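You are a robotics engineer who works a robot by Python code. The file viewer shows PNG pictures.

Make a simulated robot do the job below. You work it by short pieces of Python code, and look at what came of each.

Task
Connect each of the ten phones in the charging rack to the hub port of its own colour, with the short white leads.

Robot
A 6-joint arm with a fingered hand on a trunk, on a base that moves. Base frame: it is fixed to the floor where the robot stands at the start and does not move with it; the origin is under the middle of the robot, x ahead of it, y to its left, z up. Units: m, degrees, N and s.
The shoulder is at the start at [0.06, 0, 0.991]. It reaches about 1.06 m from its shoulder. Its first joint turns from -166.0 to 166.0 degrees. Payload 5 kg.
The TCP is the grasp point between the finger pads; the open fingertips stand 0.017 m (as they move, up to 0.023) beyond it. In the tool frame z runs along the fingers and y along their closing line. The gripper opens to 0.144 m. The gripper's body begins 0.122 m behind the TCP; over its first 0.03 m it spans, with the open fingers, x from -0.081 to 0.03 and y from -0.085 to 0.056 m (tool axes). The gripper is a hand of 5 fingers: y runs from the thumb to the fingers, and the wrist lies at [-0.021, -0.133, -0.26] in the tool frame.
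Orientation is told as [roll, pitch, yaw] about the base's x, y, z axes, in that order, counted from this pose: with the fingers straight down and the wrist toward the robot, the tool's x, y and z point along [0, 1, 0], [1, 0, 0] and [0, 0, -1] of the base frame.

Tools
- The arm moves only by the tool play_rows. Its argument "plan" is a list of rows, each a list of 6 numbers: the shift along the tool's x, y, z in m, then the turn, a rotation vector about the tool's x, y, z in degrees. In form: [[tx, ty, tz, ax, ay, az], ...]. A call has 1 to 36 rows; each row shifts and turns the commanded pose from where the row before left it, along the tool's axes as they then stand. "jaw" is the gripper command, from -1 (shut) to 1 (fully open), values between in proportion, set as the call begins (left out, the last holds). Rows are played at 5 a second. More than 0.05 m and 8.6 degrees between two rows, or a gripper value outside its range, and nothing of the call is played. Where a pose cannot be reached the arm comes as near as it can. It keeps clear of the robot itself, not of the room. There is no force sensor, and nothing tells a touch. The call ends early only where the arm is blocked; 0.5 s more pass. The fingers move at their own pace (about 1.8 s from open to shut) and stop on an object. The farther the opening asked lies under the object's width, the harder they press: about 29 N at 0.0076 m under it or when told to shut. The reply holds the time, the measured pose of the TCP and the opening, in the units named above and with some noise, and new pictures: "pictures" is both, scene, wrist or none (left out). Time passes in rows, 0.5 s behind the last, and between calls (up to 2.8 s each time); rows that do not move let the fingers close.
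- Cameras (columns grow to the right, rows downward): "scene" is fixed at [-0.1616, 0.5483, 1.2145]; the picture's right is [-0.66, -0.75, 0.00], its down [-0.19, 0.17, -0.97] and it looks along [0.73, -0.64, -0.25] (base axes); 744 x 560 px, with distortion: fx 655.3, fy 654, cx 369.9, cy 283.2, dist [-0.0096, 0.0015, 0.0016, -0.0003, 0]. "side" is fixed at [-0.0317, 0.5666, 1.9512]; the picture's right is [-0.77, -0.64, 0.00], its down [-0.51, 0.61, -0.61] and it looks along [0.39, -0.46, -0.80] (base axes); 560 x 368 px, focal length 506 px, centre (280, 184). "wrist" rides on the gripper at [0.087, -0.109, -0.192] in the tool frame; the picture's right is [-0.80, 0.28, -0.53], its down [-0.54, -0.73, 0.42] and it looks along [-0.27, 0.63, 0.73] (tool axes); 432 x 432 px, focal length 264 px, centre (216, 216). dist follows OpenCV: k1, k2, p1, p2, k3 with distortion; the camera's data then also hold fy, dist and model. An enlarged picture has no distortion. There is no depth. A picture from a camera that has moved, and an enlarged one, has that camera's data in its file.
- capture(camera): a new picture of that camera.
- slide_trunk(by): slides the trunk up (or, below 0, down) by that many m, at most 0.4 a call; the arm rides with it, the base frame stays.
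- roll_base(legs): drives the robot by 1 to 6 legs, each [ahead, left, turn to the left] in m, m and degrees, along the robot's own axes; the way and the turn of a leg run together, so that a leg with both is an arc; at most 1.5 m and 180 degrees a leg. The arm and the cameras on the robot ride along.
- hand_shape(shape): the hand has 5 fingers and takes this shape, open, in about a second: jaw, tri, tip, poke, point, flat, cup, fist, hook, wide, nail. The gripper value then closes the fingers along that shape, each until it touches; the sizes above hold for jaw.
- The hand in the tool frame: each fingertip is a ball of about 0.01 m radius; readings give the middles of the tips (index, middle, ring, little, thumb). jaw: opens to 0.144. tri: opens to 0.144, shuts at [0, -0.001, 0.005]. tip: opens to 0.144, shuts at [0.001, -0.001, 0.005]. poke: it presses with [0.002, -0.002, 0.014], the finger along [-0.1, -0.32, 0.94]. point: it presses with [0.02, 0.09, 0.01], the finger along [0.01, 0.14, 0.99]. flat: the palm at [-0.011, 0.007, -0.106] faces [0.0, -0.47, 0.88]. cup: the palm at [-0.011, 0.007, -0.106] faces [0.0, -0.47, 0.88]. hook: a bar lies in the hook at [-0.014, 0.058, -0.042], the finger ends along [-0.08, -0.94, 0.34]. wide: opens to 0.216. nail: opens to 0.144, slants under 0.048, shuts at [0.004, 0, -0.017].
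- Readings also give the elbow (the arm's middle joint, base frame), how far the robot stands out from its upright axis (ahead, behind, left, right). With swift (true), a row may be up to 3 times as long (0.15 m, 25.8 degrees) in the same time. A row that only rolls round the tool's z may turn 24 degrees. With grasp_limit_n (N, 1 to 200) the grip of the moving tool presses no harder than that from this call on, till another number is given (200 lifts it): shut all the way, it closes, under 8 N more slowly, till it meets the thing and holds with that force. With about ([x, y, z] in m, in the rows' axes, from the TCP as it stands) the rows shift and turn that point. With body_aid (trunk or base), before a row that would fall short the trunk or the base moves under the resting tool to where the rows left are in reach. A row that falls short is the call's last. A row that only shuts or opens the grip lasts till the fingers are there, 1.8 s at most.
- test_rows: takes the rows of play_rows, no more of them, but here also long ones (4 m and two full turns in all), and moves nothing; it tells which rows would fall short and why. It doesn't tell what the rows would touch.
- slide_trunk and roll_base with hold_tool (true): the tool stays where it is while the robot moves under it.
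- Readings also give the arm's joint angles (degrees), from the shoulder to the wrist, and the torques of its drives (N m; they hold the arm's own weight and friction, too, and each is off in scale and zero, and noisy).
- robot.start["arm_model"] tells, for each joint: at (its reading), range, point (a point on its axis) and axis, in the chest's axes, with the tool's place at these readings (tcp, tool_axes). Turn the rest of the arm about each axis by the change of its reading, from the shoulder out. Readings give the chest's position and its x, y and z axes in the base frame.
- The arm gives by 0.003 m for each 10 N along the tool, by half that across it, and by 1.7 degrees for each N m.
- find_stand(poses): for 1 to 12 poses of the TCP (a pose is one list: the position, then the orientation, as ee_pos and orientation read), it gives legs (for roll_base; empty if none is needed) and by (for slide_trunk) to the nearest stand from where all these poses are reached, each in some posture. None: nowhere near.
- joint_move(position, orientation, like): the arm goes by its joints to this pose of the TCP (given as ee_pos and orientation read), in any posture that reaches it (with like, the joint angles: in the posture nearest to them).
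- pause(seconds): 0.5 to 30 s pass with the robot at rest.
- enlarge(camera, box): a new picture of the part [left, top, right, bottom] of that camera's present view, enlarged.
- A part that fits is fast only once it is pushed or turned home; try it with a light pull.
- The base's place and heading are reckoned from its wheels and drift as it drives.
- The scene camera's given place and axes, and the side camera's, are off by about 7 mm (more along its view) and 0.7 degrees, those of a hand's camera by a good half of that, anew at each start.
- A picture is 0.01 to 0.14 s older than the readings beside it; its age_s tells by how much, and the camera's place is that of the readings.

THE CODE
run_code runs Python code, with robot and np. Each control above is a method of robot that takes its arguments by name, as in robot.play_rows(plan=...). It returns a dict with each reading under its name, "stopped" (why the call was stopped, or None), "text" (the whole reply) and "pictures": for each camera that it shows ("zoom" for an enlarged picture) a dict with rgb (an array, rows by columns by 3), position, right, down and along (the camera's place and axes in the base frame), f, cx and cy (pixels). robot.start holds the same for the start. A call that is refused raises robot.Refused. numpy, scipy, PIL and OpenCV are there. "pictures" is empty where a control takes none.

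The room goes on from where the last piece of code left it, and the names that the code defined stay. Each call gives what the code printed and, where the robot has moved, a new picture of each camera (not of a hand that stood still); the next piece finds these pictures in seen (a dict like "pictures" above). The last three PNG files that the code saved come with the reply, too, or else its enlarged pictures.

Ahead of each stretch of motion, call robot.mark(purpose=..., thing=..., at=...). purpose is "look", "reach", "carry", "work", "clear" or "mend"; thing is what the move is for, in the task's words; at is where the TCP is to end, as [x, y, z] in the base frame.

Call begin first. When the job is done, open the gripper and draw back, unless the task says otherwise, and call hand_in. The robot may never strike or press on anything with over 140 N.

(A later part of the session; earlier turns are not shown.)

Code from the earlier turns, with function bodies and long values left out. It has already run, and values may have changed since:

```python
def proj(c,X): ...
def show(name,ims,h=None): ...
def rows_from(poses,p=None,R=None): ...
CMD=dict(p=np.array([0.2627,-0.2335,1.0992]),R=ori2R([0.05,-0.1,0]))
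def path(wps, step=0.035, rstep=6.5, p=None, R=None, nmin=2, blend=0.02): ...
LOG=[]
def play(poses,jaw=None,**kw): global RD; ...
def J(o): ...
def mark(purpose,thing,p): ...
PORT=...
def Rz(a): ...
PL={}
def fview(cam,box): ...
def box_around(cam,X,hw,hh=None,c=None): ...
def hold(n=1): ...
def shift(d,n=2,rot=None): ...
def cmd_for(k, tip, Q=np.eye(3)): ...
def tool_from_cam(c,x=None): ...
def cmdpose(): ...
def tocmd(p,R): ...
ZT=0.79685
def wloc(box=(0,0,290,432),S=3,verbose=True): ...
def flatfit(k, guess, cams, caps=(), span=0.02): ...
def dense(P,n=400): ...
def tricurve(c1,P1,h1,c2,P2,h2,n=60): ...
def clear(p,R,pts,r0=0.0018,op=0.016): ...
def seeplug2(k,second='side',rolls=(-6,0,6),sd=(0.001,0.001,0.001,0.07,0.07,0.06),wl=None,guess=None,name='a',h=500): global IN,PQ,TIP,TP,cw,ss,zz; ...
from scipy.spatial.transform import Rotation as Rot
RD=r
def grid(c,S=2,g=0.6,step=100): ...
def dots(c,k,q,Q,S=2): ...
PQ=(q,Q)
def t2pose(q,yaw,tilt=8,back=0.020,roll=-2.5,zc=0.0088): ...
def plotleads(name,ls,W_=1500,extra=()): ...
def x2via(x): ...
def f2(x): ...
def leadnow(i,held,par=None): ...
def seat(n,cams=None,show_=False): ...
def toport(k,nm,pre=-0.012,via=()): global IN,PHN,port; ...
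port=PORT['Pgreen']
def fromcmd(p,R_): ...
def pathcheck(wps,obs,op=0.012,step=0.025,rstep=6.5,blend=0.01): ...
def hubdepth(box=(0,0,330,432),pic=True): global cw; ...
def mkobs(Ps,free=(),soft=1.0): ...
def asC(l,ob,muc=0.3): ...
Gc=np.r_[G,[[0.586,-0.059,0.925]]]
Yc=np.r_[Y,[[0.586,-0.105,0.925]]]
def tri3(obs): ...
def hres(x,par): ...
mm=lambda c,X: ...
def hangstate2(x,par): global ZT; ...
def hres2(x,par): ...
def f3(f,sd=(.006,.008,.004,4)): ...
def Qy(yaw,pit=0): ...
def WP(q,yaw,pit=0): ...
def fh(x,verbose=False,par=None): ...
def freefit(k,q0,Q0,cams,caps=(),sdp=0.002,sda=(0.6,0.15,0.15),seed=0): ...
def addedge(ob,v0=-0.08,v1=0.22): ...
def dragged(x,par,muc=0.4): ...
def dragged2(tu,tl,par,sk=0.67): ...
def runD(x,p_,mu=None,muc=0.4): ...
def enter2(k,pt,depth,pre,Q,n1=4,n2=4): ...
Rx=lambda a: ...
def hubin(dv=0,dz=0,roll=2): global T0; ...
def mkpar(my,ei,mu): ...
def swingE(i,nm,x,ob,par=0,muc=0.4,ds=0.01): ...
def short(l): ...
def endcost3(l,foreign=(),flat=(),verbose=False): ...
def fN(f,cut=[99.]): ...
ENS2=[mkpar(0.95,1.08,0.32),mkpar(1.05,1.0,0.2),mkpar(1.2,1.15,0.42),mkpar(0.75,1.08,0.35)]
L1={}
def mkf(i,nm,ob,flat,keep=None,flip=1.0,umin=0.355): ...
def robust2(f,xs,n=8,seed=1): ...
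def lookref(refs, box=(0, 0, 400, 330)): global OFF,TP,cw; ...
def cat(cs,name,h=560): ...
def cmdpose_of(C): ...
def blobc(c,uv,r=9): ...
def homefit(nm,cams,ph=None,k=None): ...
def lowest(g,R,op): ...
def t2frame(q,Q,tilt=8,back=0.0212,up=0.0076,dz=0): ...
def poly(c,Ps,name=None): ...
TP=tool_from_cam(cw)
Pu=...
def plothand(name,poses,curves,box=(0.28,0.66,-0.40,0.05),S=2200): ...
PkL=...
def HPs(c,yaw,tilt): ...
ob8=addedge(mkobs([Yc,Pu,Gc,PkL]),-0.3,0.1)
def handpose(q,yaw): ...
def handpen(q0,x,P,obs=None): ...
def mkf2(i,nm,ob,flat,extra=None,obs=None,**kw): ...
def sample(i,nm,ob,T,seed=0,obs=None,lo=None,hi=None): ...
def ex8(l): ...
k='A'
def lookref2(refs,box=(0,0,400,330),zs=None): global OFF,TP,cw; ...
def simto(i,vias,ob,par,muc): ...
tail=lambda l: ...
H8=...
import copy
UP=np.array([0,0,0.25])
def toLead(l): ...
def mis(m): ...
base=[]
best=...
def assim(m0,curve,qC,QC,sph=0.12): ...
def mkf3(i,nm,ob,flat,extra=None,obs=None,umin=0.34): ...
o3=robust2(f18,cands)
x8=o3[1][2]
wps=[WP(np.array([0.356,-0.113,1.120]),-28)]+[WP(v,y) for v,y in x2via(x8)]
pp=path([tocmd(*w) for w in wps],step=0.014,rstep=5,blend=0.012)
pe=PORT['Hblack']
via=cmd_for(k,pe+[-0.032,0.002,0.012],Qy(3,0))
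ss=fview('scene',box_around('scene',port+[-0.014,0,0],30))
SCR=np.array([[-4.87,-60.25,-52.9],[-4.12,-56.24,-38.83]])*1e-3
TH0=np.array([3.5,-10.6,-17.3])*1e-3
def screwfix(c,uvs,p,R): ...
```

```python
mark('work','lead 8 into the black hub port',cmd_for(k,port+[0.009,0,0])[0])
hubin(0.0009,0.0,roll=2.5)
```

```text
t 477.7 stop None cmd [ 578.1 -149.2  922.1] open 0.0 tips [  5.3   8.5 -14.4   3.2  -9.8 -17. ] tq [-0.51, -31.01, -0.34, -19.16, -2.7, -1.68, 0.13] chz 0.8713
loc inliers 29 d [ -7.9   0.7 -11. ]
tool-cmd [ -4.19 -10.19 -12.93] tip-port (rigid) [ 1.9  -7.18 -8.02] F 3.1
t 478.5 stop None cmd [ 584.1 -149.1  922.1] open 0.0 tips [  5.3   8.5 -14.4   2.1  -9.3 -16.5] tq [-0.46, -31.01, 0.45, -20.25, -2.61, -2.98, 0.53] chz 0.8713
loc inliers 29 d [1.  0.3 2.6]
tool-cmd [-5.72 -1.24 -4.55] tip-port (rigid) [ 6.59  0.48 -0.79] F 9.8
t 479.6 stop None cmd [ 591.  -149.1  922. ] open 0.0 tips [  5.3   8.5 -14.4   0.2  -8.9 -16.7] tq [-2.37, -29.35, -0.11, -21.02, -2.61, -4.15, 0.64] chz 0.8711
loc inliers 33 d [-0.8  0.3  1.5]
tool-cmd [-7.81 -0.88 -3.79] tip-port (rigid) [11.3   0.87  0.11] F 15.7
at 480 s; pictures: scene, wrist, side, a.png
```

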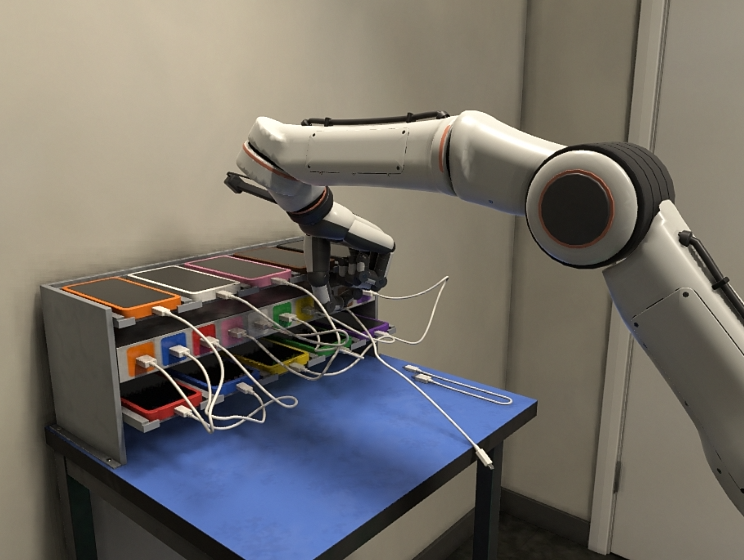

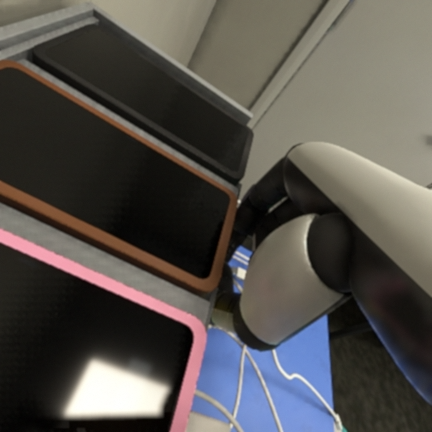

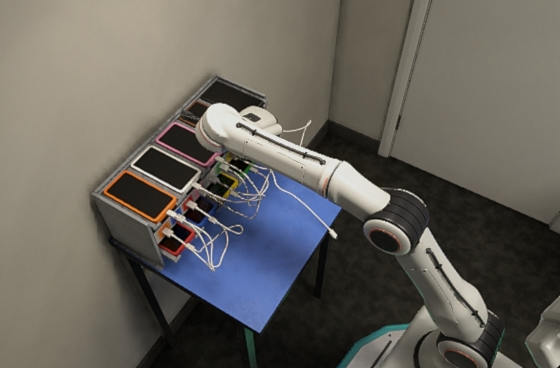

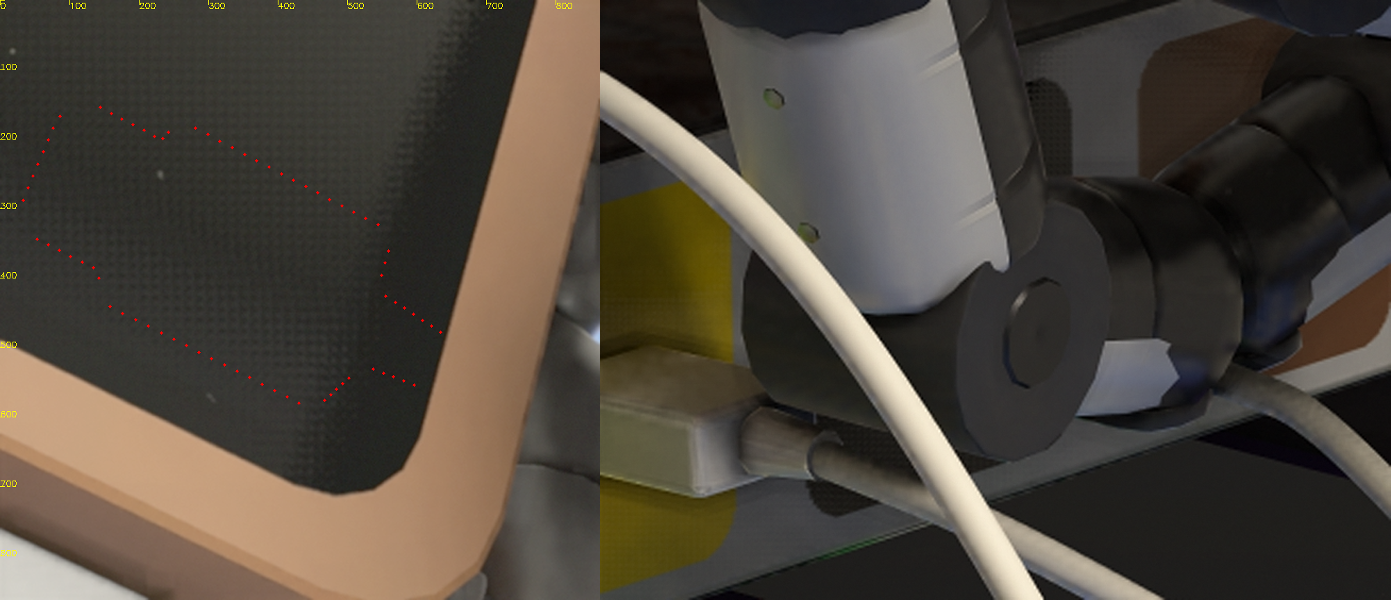

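```python
e0=np.array(RD['ee_pos'])
play(shift([0.0023,0,0],n=2)); hubdepth(pic=False); print((np.array(RD['ee_pos'])-e0)*1e3)
ss=fview('scene',box_around('scene',port+[-0.014,0,0],30)); show('a',[ss],600)
```

```text
t 480.3 stop None cmd [ 593.3 -149.1  922. ] open 0.0 tips [  5.3   8.5 -14.4   0.2  -8.9 -16.7] tq [-2.22, -28.84, 0.08, -22.57, -2.67, -5.8, 0.93] chz 0.8711
loc inliers 33 d [-1.2 -0.1  0.6]
tool-cmd [-9.39 -0.84 -2.82] tip-port (rigid) [12.01  0.8   1.18] F 24.4
[ 1.3 -1.9  0.9]
at 480 s; pictures: scene, wrist, side, a.png
```

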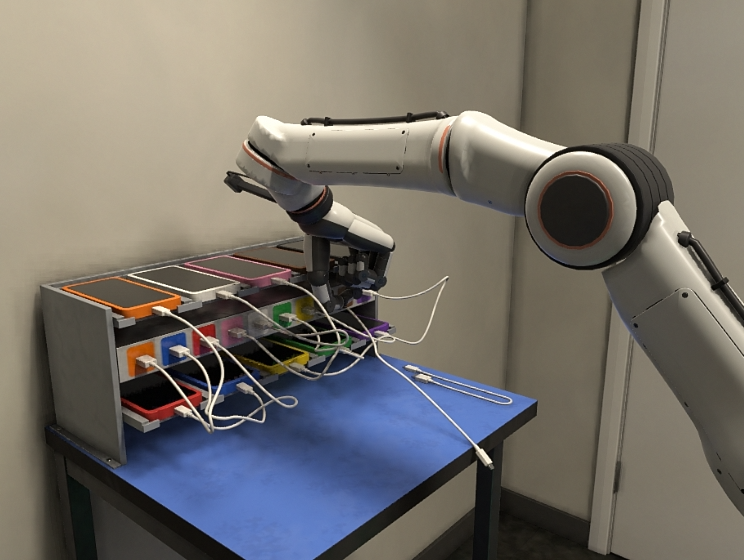

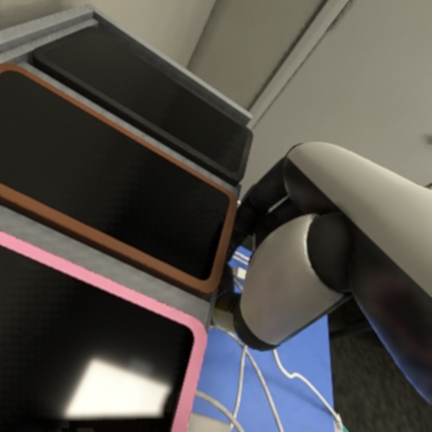

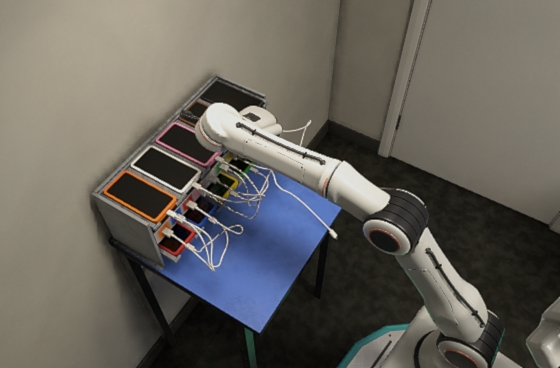

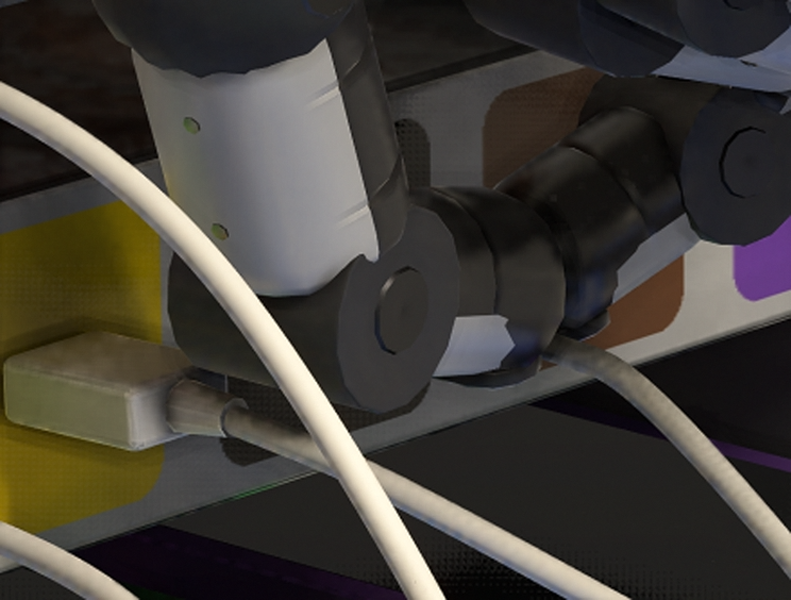

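```python
play(shift([-0.012,0,0],n=4)); hubdepth(pic=False)
ss=fview('scene',box_around('scene',port+[-0.014,0,0],30)); show('a',[ss],600)
```

```text
t 481.6 stop None cmd [ 581.2 -149.1  922.1] open 0.0 tips [  6.7   8.6 -15.    4.1 -10.1 -17.1] tq [1.99, -31.12, 0.26, -17.18, -2.71, -0.31, -0.1] chz 0.8716
loc inliers 33 d [-1.6  0.3  2.6]
tool-cmd [-1.56 -0.5  -3.9 ] tip-port (rigid) [ 7.82  1.53 -0.03] F -4.4
at 482 s; pictures: scene, wrist, side, a.png
```

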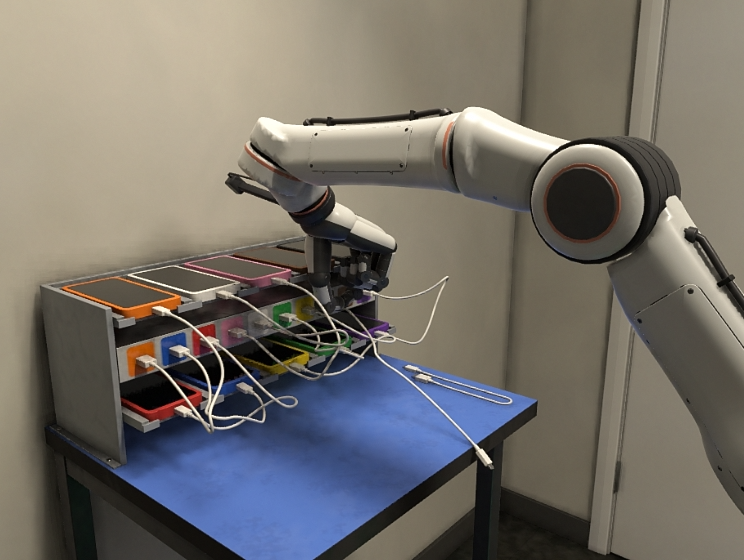

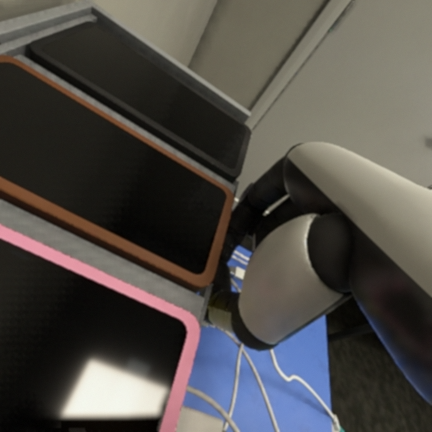

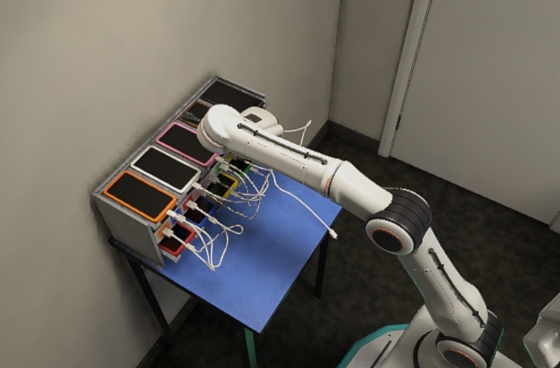

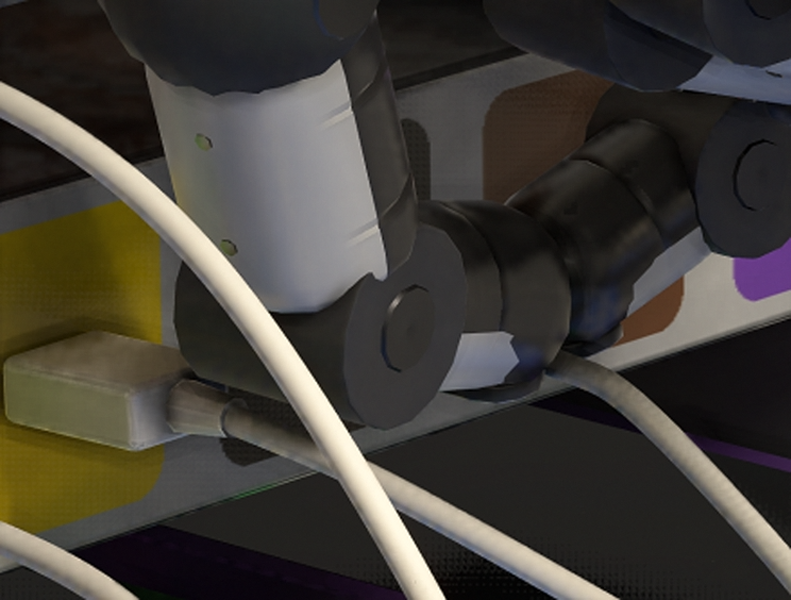

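```python
cS_=fview('scene',(300,260,560,490)); cD_=fview('side',(240,110,380,250))
show('a',[grid(cS_)],1100); show('b',[grid(cD_)],900)
```

```text
at 482 s; pictures: a.png, b.png
```

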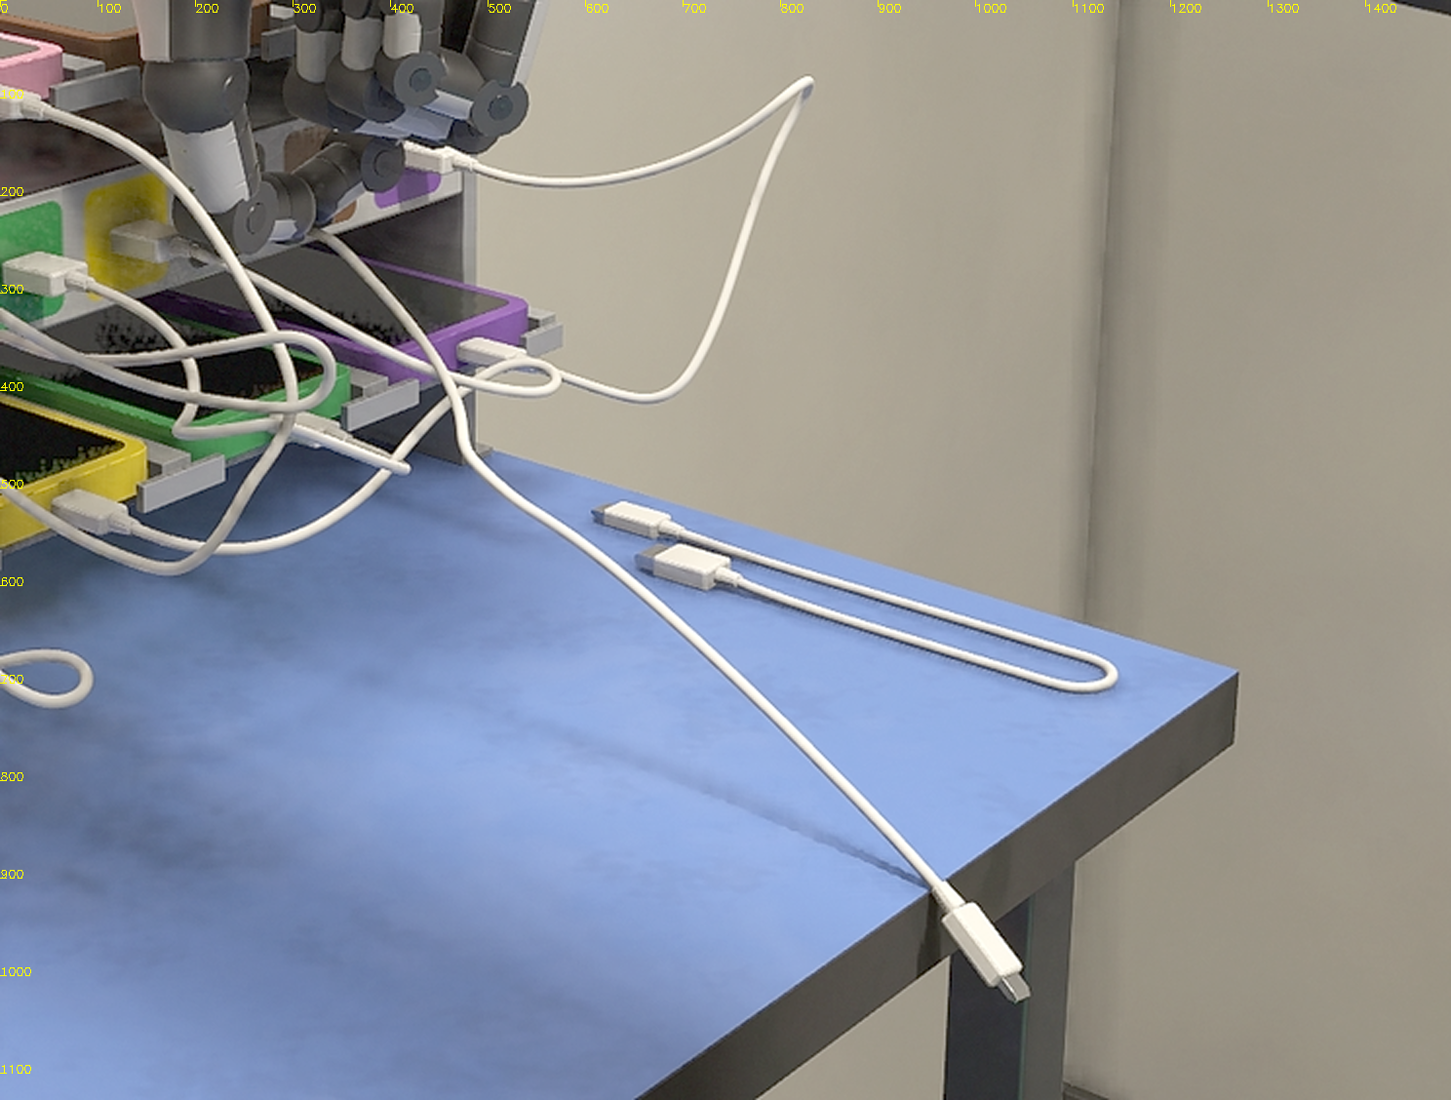

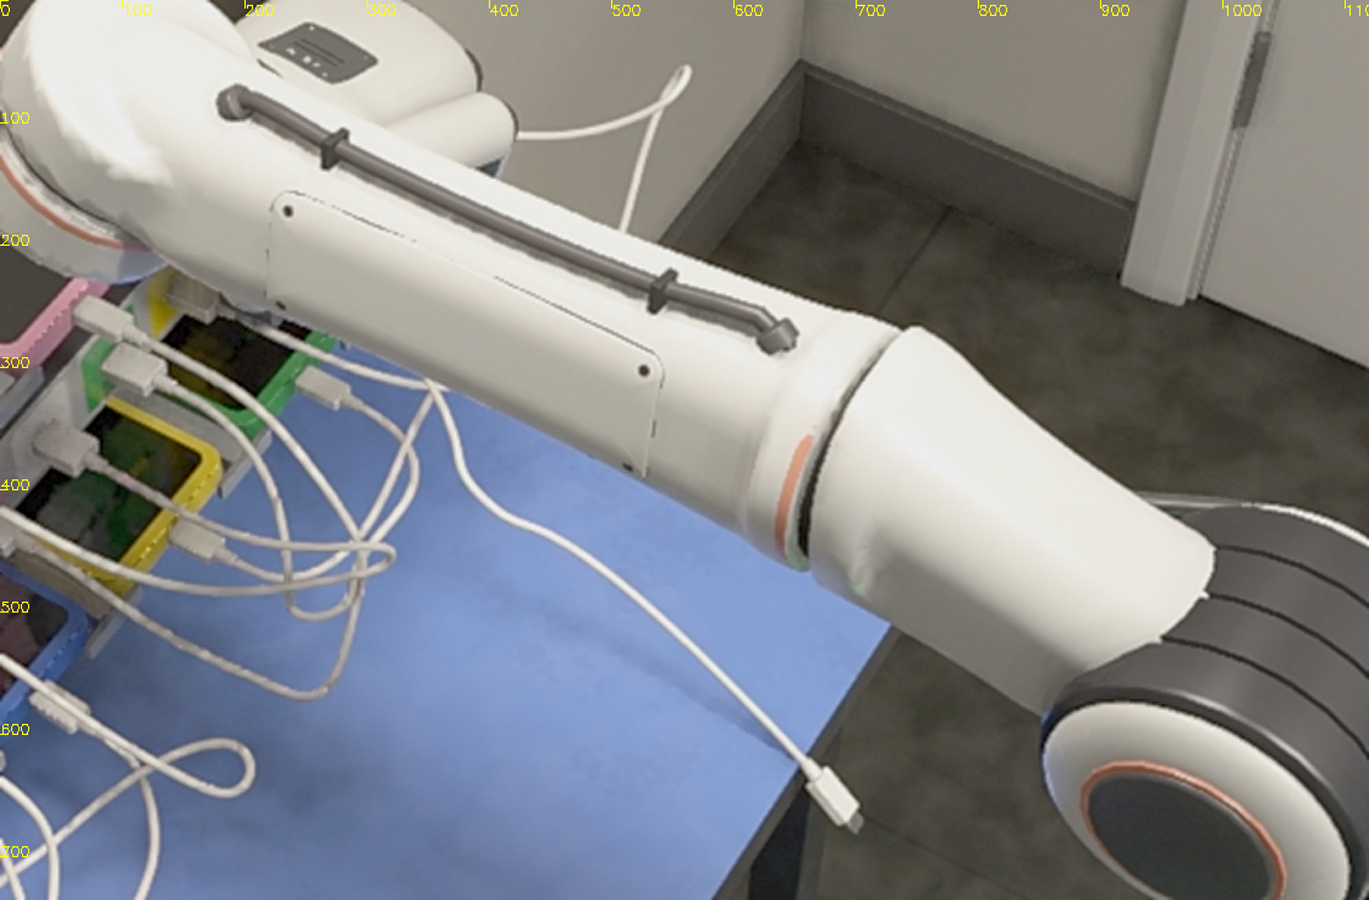

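```python
T8b=tricurve(cS_,np.array([(448,380),(460,410),(464,445),(480,472),(520,505),(580,543),(640,592),(720,665),(800,738),(870,810),(935,882),(985,945)],float),1100,cD_,np.array([(436,388),(452,420),(460,460),(475,490),(505,517),(550,538),(600,572),(660,620),(720,680),(808,765),(832,797)],float),900,n=30)
T8=np.r_[[[0.586,-0.151,0.925],[0.565,-0.149,0.922],[0.53,-0.14,0.916]],T8b]
print(np.round(T8[::2]*1e3).astype(int).tolist())
cs_=[fview('scene',box_around('scene',T8[-1],36)),fview('side',box_around('side',T8[-1],22))]
qC8,QC8=freefit('C',T8[-1],Qy(175,-30),cs_,sda=(0.3,0.15,0.15))
s9=fview('scene',box_around('scene',np.r_[0.51,-0.256,ZT],34))
for nm in ('A9','C9'): print(nm,PL[nm],flatfit(nm[0],PL[nm],[s9],span=0.005))
show('a',[dots(c,'C',qC8,QC8) for c in cs_],500)
show('b',[dots(s9,'A',np.r_[PL['A9'][:2],ZT+0.004],Rz(PL['A9'][2])),dots(s9,'C',np.r_[PL['C9'][:2],ZT+0.0033],Rz(PL['C9'][2]))],600)
# purple: apex and a few points
ap=tri3([cS_,cD_],[np.array([808,80])*564/1100,np.array([686,70])*368/900]) if False else None
```

```text
[[586, -151, 925], [530, -140, 916], [495, -127, 890], [480, -113, 880], [460, -107, 875], [446, -111, 868], [432, -115, 861], [419, -117, 853], [405, -119, 844], [391, -119, 837], [376, -117, 831], [360, -114, 826], [346, -113, 819], [334, -113, 811], [322, -113, 803], [309, -112, 795], [297, -109, 788]]
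free [ 298.2 -109.5  787.6] [-17.5  34.  170.4] 77.0
flat [ 490.5 -244.8] 1.8 36.3
A9 [ 0.4904 -0.2445  0.0222] [ 0.4905 -0.2448  0.0318]
flat [ 530.7 -268.3] 1.5 37.3
C9 [ 0.5306 -0.2682  0.0195] [ 0.5307 -0.2683  0.0255]
at 482 s; pictures: a.png, b.png
```

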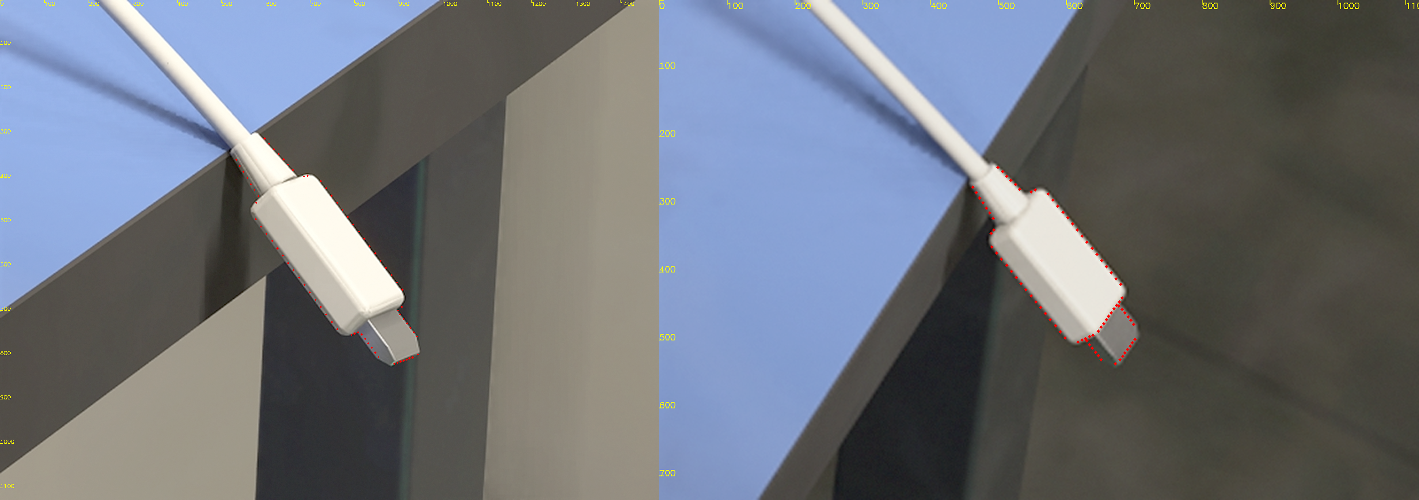

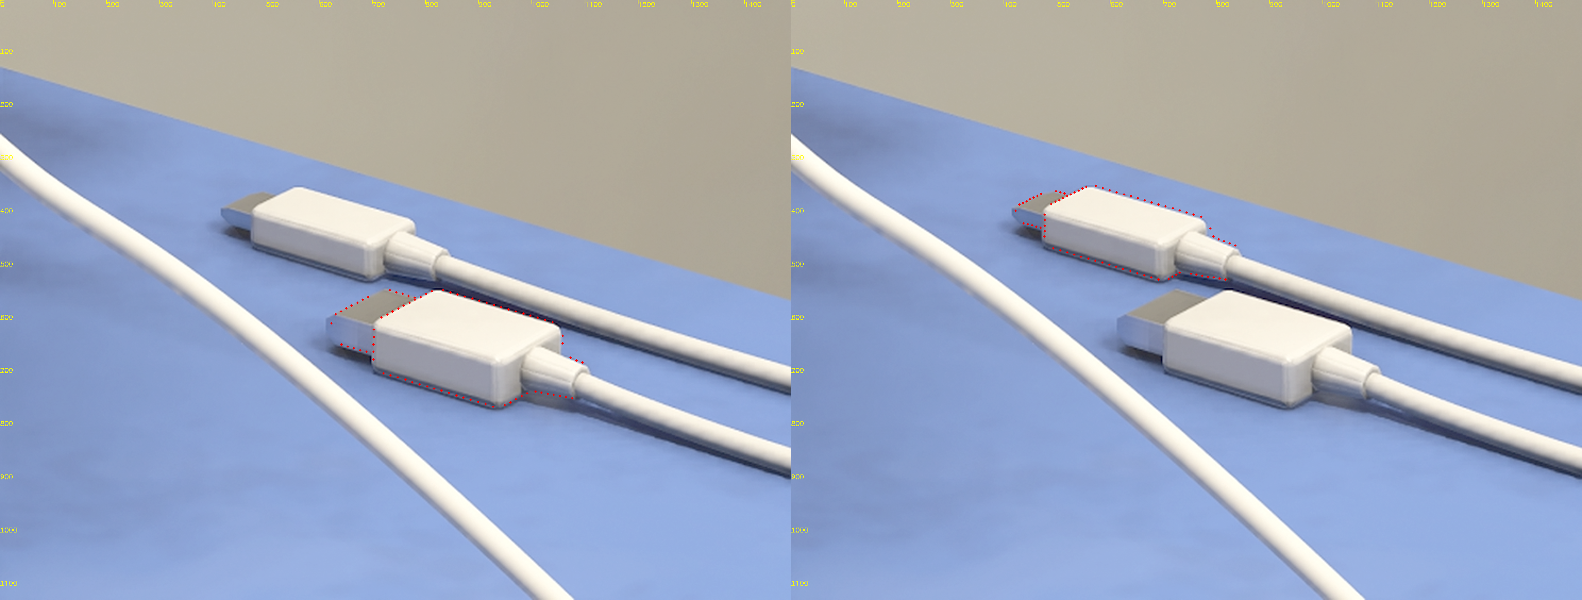

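```python
apx=tri3([(cS_,np.array([808,80])*564/1100),(cD_,np.array([686,70])*368/900)])
fS=fview('scene',(440,430,500,475)); fD=fview('side',(310,225,346,249))
b_=box_around('scene',np.array([0.315,-0.1,0.8]),1); print(b_, box_around('side',np.array([0.315,-0.1,0.8]),1))
def nat(cam,X): b=box_around(cam,np.array(X),10); return np.array([(b[0]+b[2])/2,(b[1]+b[3])/2])
from scipy.optimize import minimize
best_=min(((np.linalg.norm(nat('scene',[u,v,0.80])-[470,455])+np.linalg.norm(nat('side',[u,v,0.80])-[328,237]),u,v) for u in np.arange(.29,.35,.002) for v in np.arange(-.15,-.05,.002))); print(best_)
vias8=[(np.array([0.356,-0.113,1.120]),-28)]+x2via(x8)
for EI in (1.4e-4,2.2e-4,3.2e-4):
  m0=copy.deepcopy(base[0]); m0.par=dict(m0.par,EI=EI,GJ=EI*0.74,My=4.4e-3,Mt=3e-3); m,M=assim(m0,H8+UP,best[0]+UP,best[1]); print('EI',EI,'kink',round(m.pp[8:18,2].sum(),2))
  for mu in (0.1,0.3):
    m2=copy.deepcopy(m); m2.par=dict(m2.par,mu=mu); m2.q=m.q-UP+[0,0,0.043]; m2.xs,m2.Rs,m2.X,_=m2.fk(m2.ph)
    l=asC(m2,ob8,0.3).go([(a-[0.002,0,0],Qy(b,0)) for a,b in vias8],ds=0.01,dr=4); s1=short(l)
    P=PORT['Hblack']-[0.011,0,0]; l.go([(P-[0.037,0,-0.01],0),(P,0)],ds=0.01); print('  mu',mu,s1,short(l))
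```

```text
[ 479.  -288.5  963.7] [np.float64(0.0), np.float64(0.0)]
[467, 446, 469, 447] [324, 230, 326, 231]
(np.float64(1.618033988749895), np.float64(0.302), np.float64(-0.08399999999999994))
EI 0.00014 kink 1.51
  mu 0.1 (379,-41,800 r174 p6 y110) (384,-38,799 r-179 p0 y122)
  mu 0.3 (374,-46,800 r175 p6 y112) (376,-45,799 r-179 p0 y124)
EI 0.00022 kink 1.16
  mu 0.1 (375,-18,800 r178 p5 y107) (379,-9,801 r-160 p1 y120)
  mu 0.3 (371,-46,800 r177 p6 y110) (372,-43,799 r-175 p0 y122)
EI 0.00032 kink 0.96
  mu 0.1 (366,4,800 r-176 p7 y109) (371,12,802 r-103 p3 y120)
  mu 0.3 (368,-43,800 r179 p5 y108) (362,-28,801 r-144 p0 y122)
at 482 s; pictures: 4070_zoom.png, 4071_zoom.png
```

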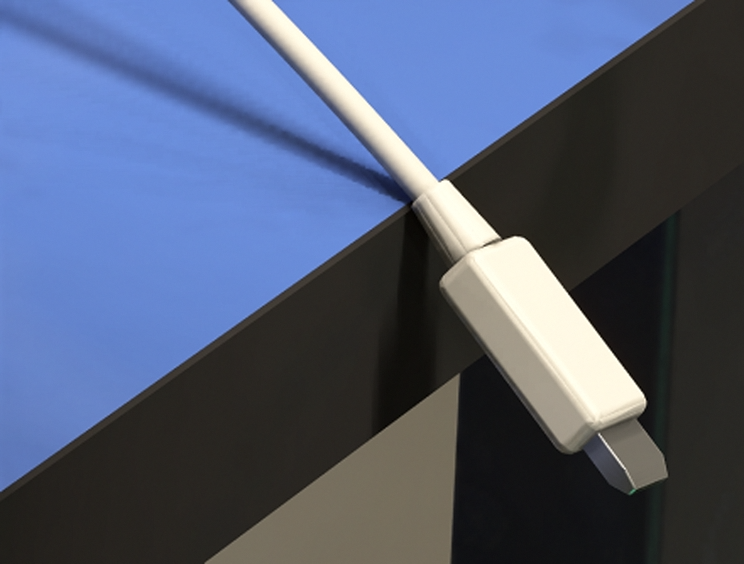

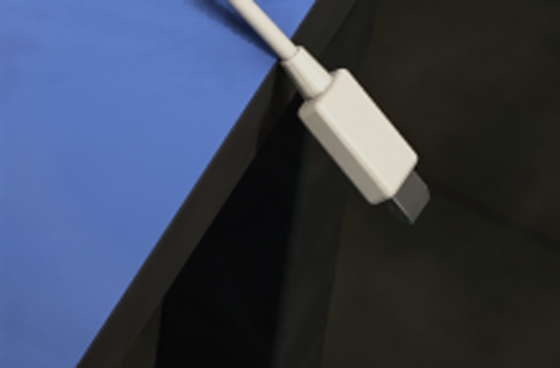

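```python
s_=np.linspace(0,1,len(Pu)); ia=np.argmax(Pu[:,2]); w=np.where(np.arange(len(Pu))<=ia,(np.arange(len(Pu))/ia)**1.7,((len(Pu)-1-np.arange(len(Pu)))/(len(Pu)-1-ia))**1.2)
Pu0=Pu.copy(); Pu=Pu0+w[:,None]*(apx-Pu0[ia])
Pu[:,2]-=0.008*np.exp(-((np.arange(len(Pu))-48)/6.)**2)
show('a',[poly(cS_,[Pu,Yc,T8])],900)
PL['A9']=np.array([0.4905,-0.2447,0.027])
ob9=addedge(mkobs([Yc,Pu,Gc,T8],free=(3,)),-0.3,0.1); ST9=np.r_[dense(Yc,40),dense(Pu,40),dense(Gc,30),dense(T8,40)]
P=PORT['Hbrown']-[0.011,0,0]
PX=[]
for EI in (1.4e-4,2.2e-4):
  m0=copy.deepcopy(base[0]); m0.par=dict(m0.par,EI=EI,GJ=EI*0.74,My=4.4e-3,Mt=3e-3); m,M=assim(m0,H8+UP,best[0]+UP,best[1]); PX.append(m)
ls=[]
for m in PX:
  for v0,y0 in ((-0.19,-40),(-0.23,-40),(-0.19,0),(-0.16,-40),(-0.26,-40)):
    m2=copy.deepcopy(m); m2.q=np.array([0.352,v0,1.076]); m2.Q=Rz(np.radians(y0+40))@m.Q; m2.xs,m2.Rs,m2.X,_=m2.fk(m2.ph)
    l=asC(m2,ob9,0.3).go([(np.array([0.42,v0,1.03]),Qy(y0/2,0)),(np.array([0.53,-0.175,0.975]),Qy(18,0)),(P-[0.037,0,-0.01],0),(P,0)],ds=0.008,dr=3); print(m.par['EI'],v0,y0,short(l)); ls.append(l)
plotleads('b',ls[:8],extra=[Yc,Pu,Gc,T8])
```

```text
0.00014 -0.19 -40 (309,-184,797 r10 p21 y181)
0.00014 -0.23 -40 (309,-200,797 r12 p21 y185)
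0.00014 -0.19 0 (332,-210,801 r10 p4 y199)
0.00014 -0.16 -40 (309,-168,797 r9 p21 y177)
0.00014 -0.26 -40 (312,-225,798 r15 p18 y192)
0.00022 -0.19 -40 (307,-184,796 r-3 p21 y179)
0.00022 -0.23 -40 (307,-200,796 r-3 p21 y184)
0.00022 -0.19 0 (308,-213,796 r-1 p20 y187)
0.00022 -0.16 -40 (307,-168,796 r-6 p21 y175)
0.00022 -0.26 -40 (310,-225,797 r0 p19 y190)
at 482 s; pictures: a.png, b.png
```

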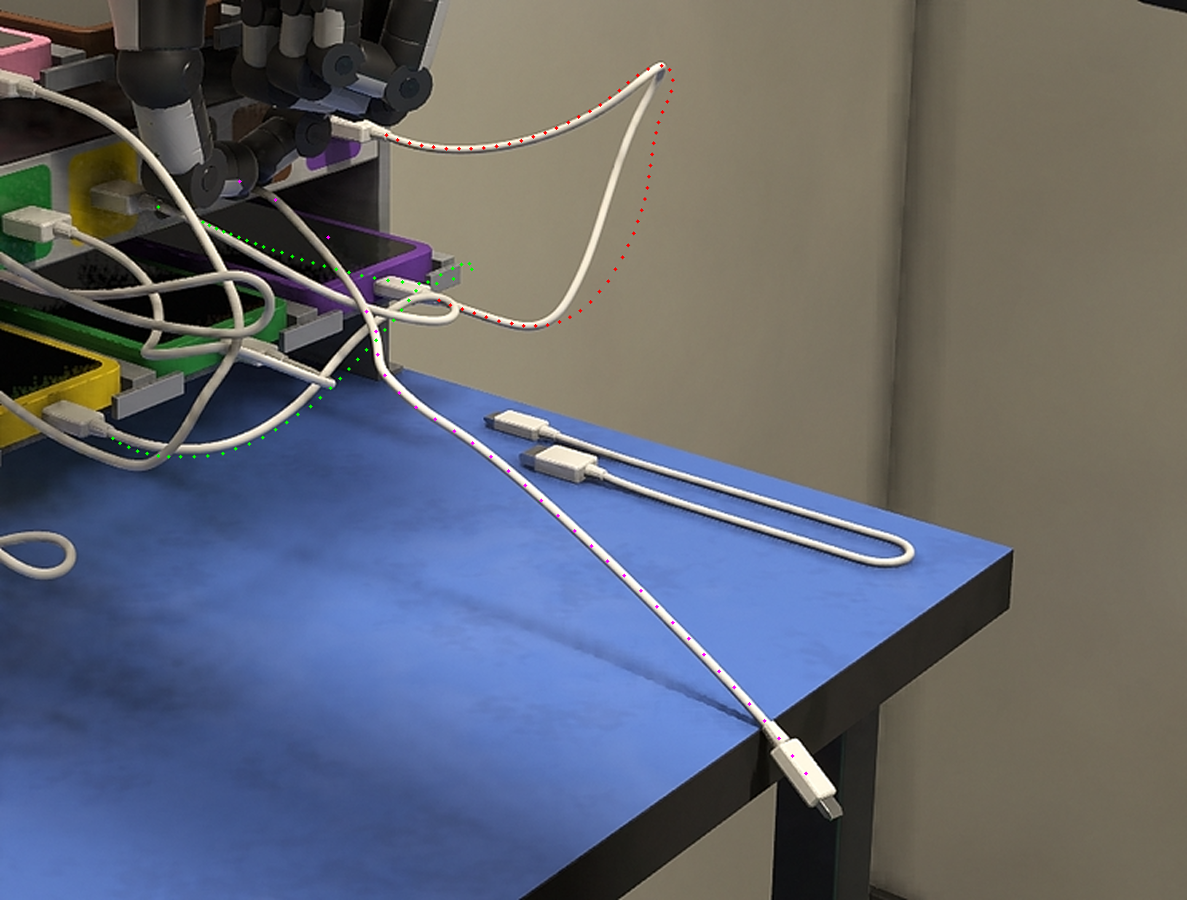

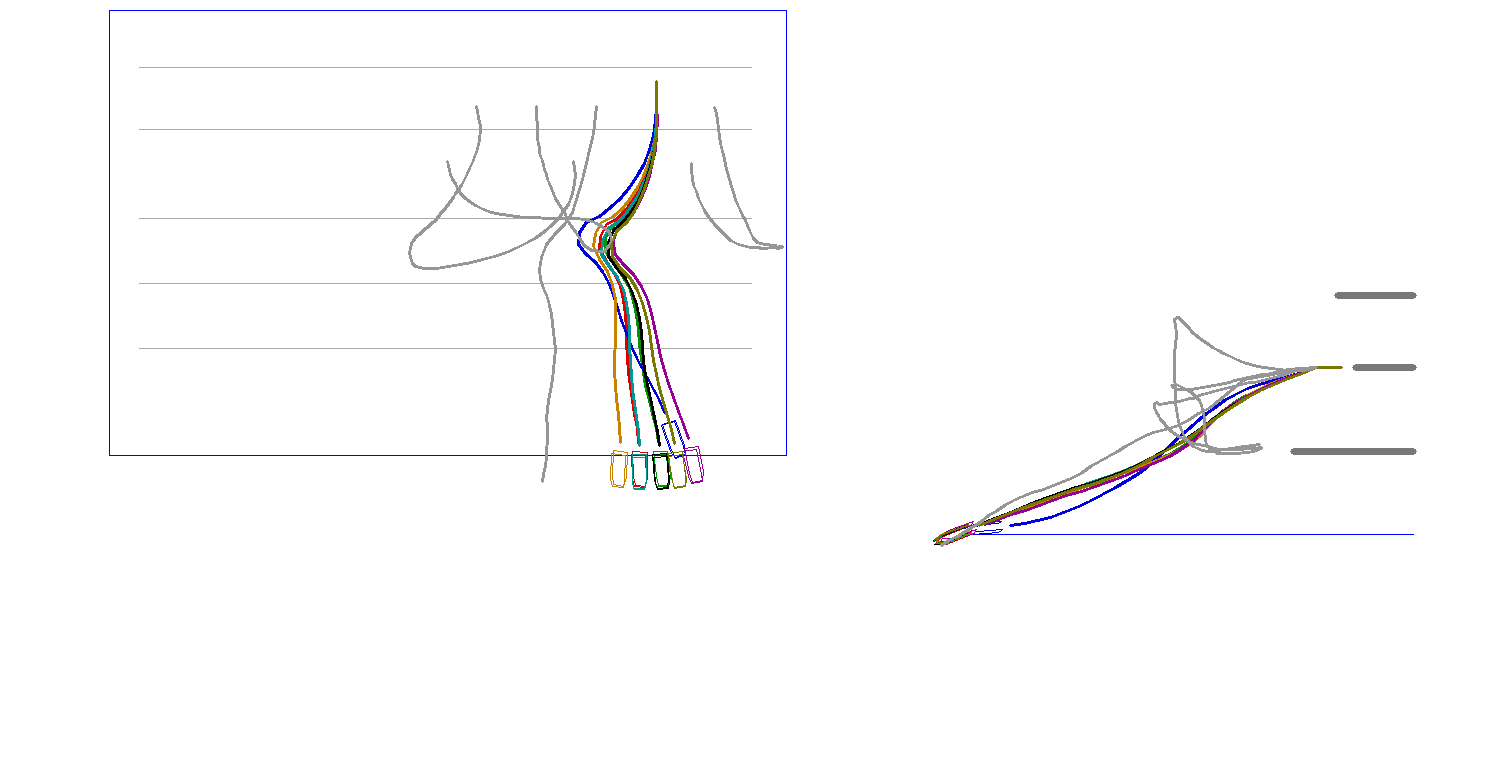

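```python
Pu[:,0]+=0.010*np.exp(-((np.arange(len(Pu))-40)/8.)**2)
OFF=np.array([-0.0012,-0.0033,-0.0057])
p0,R0=cmdpose(); up1=(p0+[-0.009,0,0.022],R0)
q9=np.r_[PL['A9'][:2],ZT+0.004]
g,R=t2pose(q9,np.degrees(PL['A9'][2]),11,back=0.0212,zc=0.011)
pre=(g+[-0.005,0,0.015]-OFF,R)
wps=[up1,HPs((0.50,-0.165,0.965),0,8),HPs((0.43,-0.20,0.95),0,10),HPs((0.42,-0.244,0.86),0,11),HPs((0.445,-0.245,0.832),1,11),pre]
pp=pathcheck(wps,{'pink':dense(PkL),'t8':dense(T8),'ye':dense(Yc),'pu':dense(Pu)},op=0.01,step=0.035,rstep=6.5,blend=0.02)
print(len(pp), robot.test_rows(plan=rows_from(pp))['text'][:60]); print(clear(g,R,dense(Pu),op=0.009))
for key in [k_ for k_ in L1 if k_[0]==9]: del L1[key]
for p_ in range(4):
    l=leadnow(9,'A',ENS2[p_]); L1[9,p_]=l.go([(l.q+[-0.008,0,0.02],0)])
for V in ([(0.43,-0.235,0.88,0),(0.352,-0.22,1.076,-40)],[(0.43,-0.22,0.88,0),(0.352,-0.21,1.076,-40)]):
  for p_ in range(4):
    l=simto(9,[(np.array(v[:3]),v[3]) for v in V],ob9,p_,0.4); T=np.array(l.tr); s1=short(l); vm=T[:,-4:,1].min()
    l.go([(np.array([0.42,-0.215,1.03]),Qy(-20,0)),(np.array([0.53,-0.175,0.975]),Qy(18,0)),(P-[0.037,0,-0.01],0),(P,0)],ds=0.008,dr=3); print(s1,round(vm,3),short(l),round(l.amax,3))
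```

```text
[ 568 -155  928] -2 pink thu 39 | t8 thu 11 | ye thu 11 | pu ind 53 rack 20.3 cam [ 646  -30 1118]
[ 549 -158  938] -1 pink thu 45 | t8 thu 19 | ye thu 25 | pu ind 60 rack 40.6 cam [ 622  -34 1131]
[ 518 -164  942] 0 pink thu 56 | t8 thu 30 | ye thu 36 | pu ind 58 rack 71.3 cam [ 584  -43 1139]
[ 484 -174  942] 0 pink thu 74 | t8 thu 51 | ye thu 34 | pu ind 44 rack 105.8 cam [ 544  -55 1143]
[ 450 -190  935] 0 pink thu 99 | t8 thu 72 | ye thu 36 | pu ind 39 rack 135.1 cam [ 506  -72 1137]
[ 425 -207  919] 0 pink thu 122 | t8 thu 78 | ye thu 47 | pu ind 47 rack 148.5 cam [ 478  -89 1122]
[ 420 -224  885] 0 pink thu 134 | t8 thu 64 | ye thu 46 | pu ind 48 rack 141.8 cam [ 472 -106 1089]
[ 418 -240  853] 0 pink thu 149 | t8 thu 62 | ye thu 55 | pu pal 54 rack 139.6 cam [ 468 -121 1057]
[ 427 -247  827] 1 pink thu 153 | t8 thu 61 | ye thu 51 | pu pal 46 rack 129.6 cam [ 476 -128 1031]
[ 445 -248  811] 1 pink thu 149 | t8 thu 57 | ye thu 38 | pu pal 28 rack 111.8 cam [ 492 -128 1015]
[ 460 -248  803] 2 pink thu 146 | t8 thu 58 | ye thu 28 | pu pal 16 rack 98.1 cam [ 506 -128 1007]
11 every row is in reach
fingertips at the last pose, as now be
{'index': 23.2, 'thumb': 46.6, 'middle': 38.3, 'ring': 62.7, 'little': 81.3, 'palm': 9.7}
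(324,-214,814 r83 p75 y-46) -0.272 (357,-222,800 r-179 p3 y182) 0
(323,-208,814 r89 p76 y-40) -0.271 (368,-218,801 r-179 p8 y180) 0
(300,-199,820 r66 p81 y-61) -0.272 (351,-207,802 r0 p15 y185) 0.023
(375,-222,812 r12 p60 y-24) -0.272 (391,-239,802 r-63 p2 y217) 0.03
(324,-204,814 r82 p75 y-46) -0.272 (356,-212,800 r178 p3 y178) 0
(323,-198,814 r89 p75 y-41) -0.272 (368,-207,800 r179 p7 y176) 0
(300,-189,820 r66 p82 y-61) -0.272 (349,-205,802 r-1 p15 y183) 0.017
(372,-214,812 r10 p61 y-25) -0.272 (385,-213,802 r141 p1 y160) 0.014
at 482 s; pictures: scene, wrist, side
```

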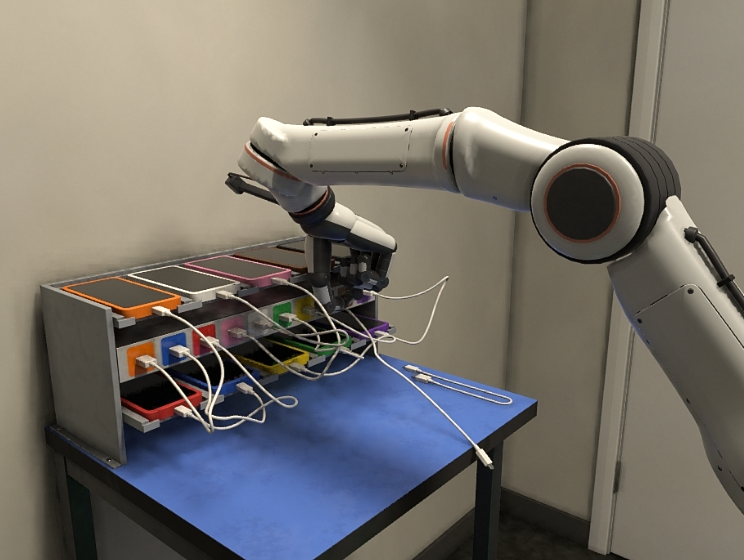

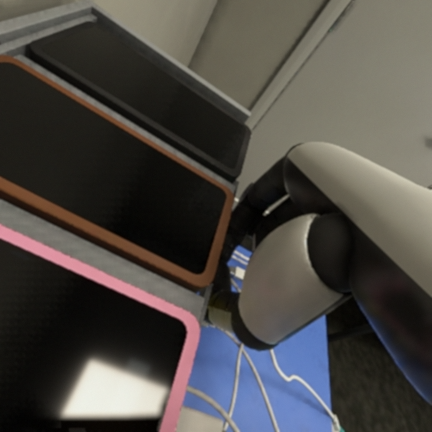

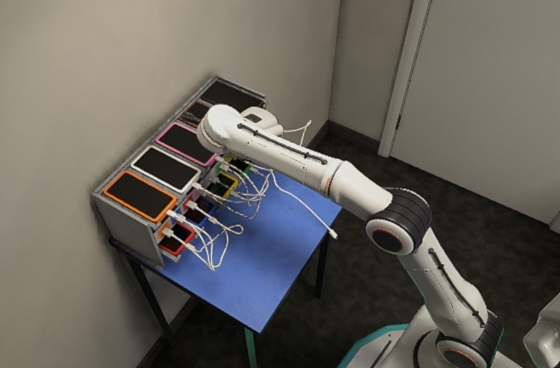

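```python
mark('clear','lead 8',tocmd(*up1)[0])
play(hold(2)+path([tocmd(*up1)],nmin=2),jaw=J(0.012))
mark('reach','white lead 9, hub plug',tocmd(*pre)[0])
play(path([tocmd(*w) for w in wps[1:]],step=0.035,rstep=6.5,blend=0.02),jaw=J(0.009))
k='A'
lookref2(['A9','C9'],zs=[-0.0057])
ims=seat('Hblack')+seat('Ppink'); show('a',ims,330)
```

```text
t 483.4 stop None cmd [ 572.2 -149.1  944.1] open 0.0124 tips [  4.2  16.8 -15.7   1.9 -18.2 -16.9] tq [0.44, -29.42, 0.02, -17.64, -2.84, -1.16, 0.0] chz 0.8716
t 486.5 stop None cmd [ 465.1 -243.2  811.2] open 0.0088 tips [  3.8  15.1 -16.1   2.7 -16.5 -17.8] tq [0.9, -23.21, -0.19, -18.33, -2.08, -0.6, -0.08] chz 0.8705
loc inliers 17 d [-7.9 -4.9  7.7]
tool-cmd (rack) [-3.23  1.25 -3.4 ]
flat [ 489.7 -241.3] 1.7 37.1
flat [ 530.8 -263.6] 1.7 33.0
[[0.8, -3.4], [-0.2, -4.6]] OFF [-2.92 -2.78 -5.7 ]
Hblack front face - port [ 0.25 -0.15 -0.06] [ 1.6 -0.3  0.3] phone [0. 0. 0.] [62, 56]
Ppink front face - port [ 0.43 -0.24 -0.12] [ 4.9 -0.7 -0.1] phone [-0.8  -0.4   0.04] [62, 65]
at 487 s; pictures: scene, wrist, side, a.png
```

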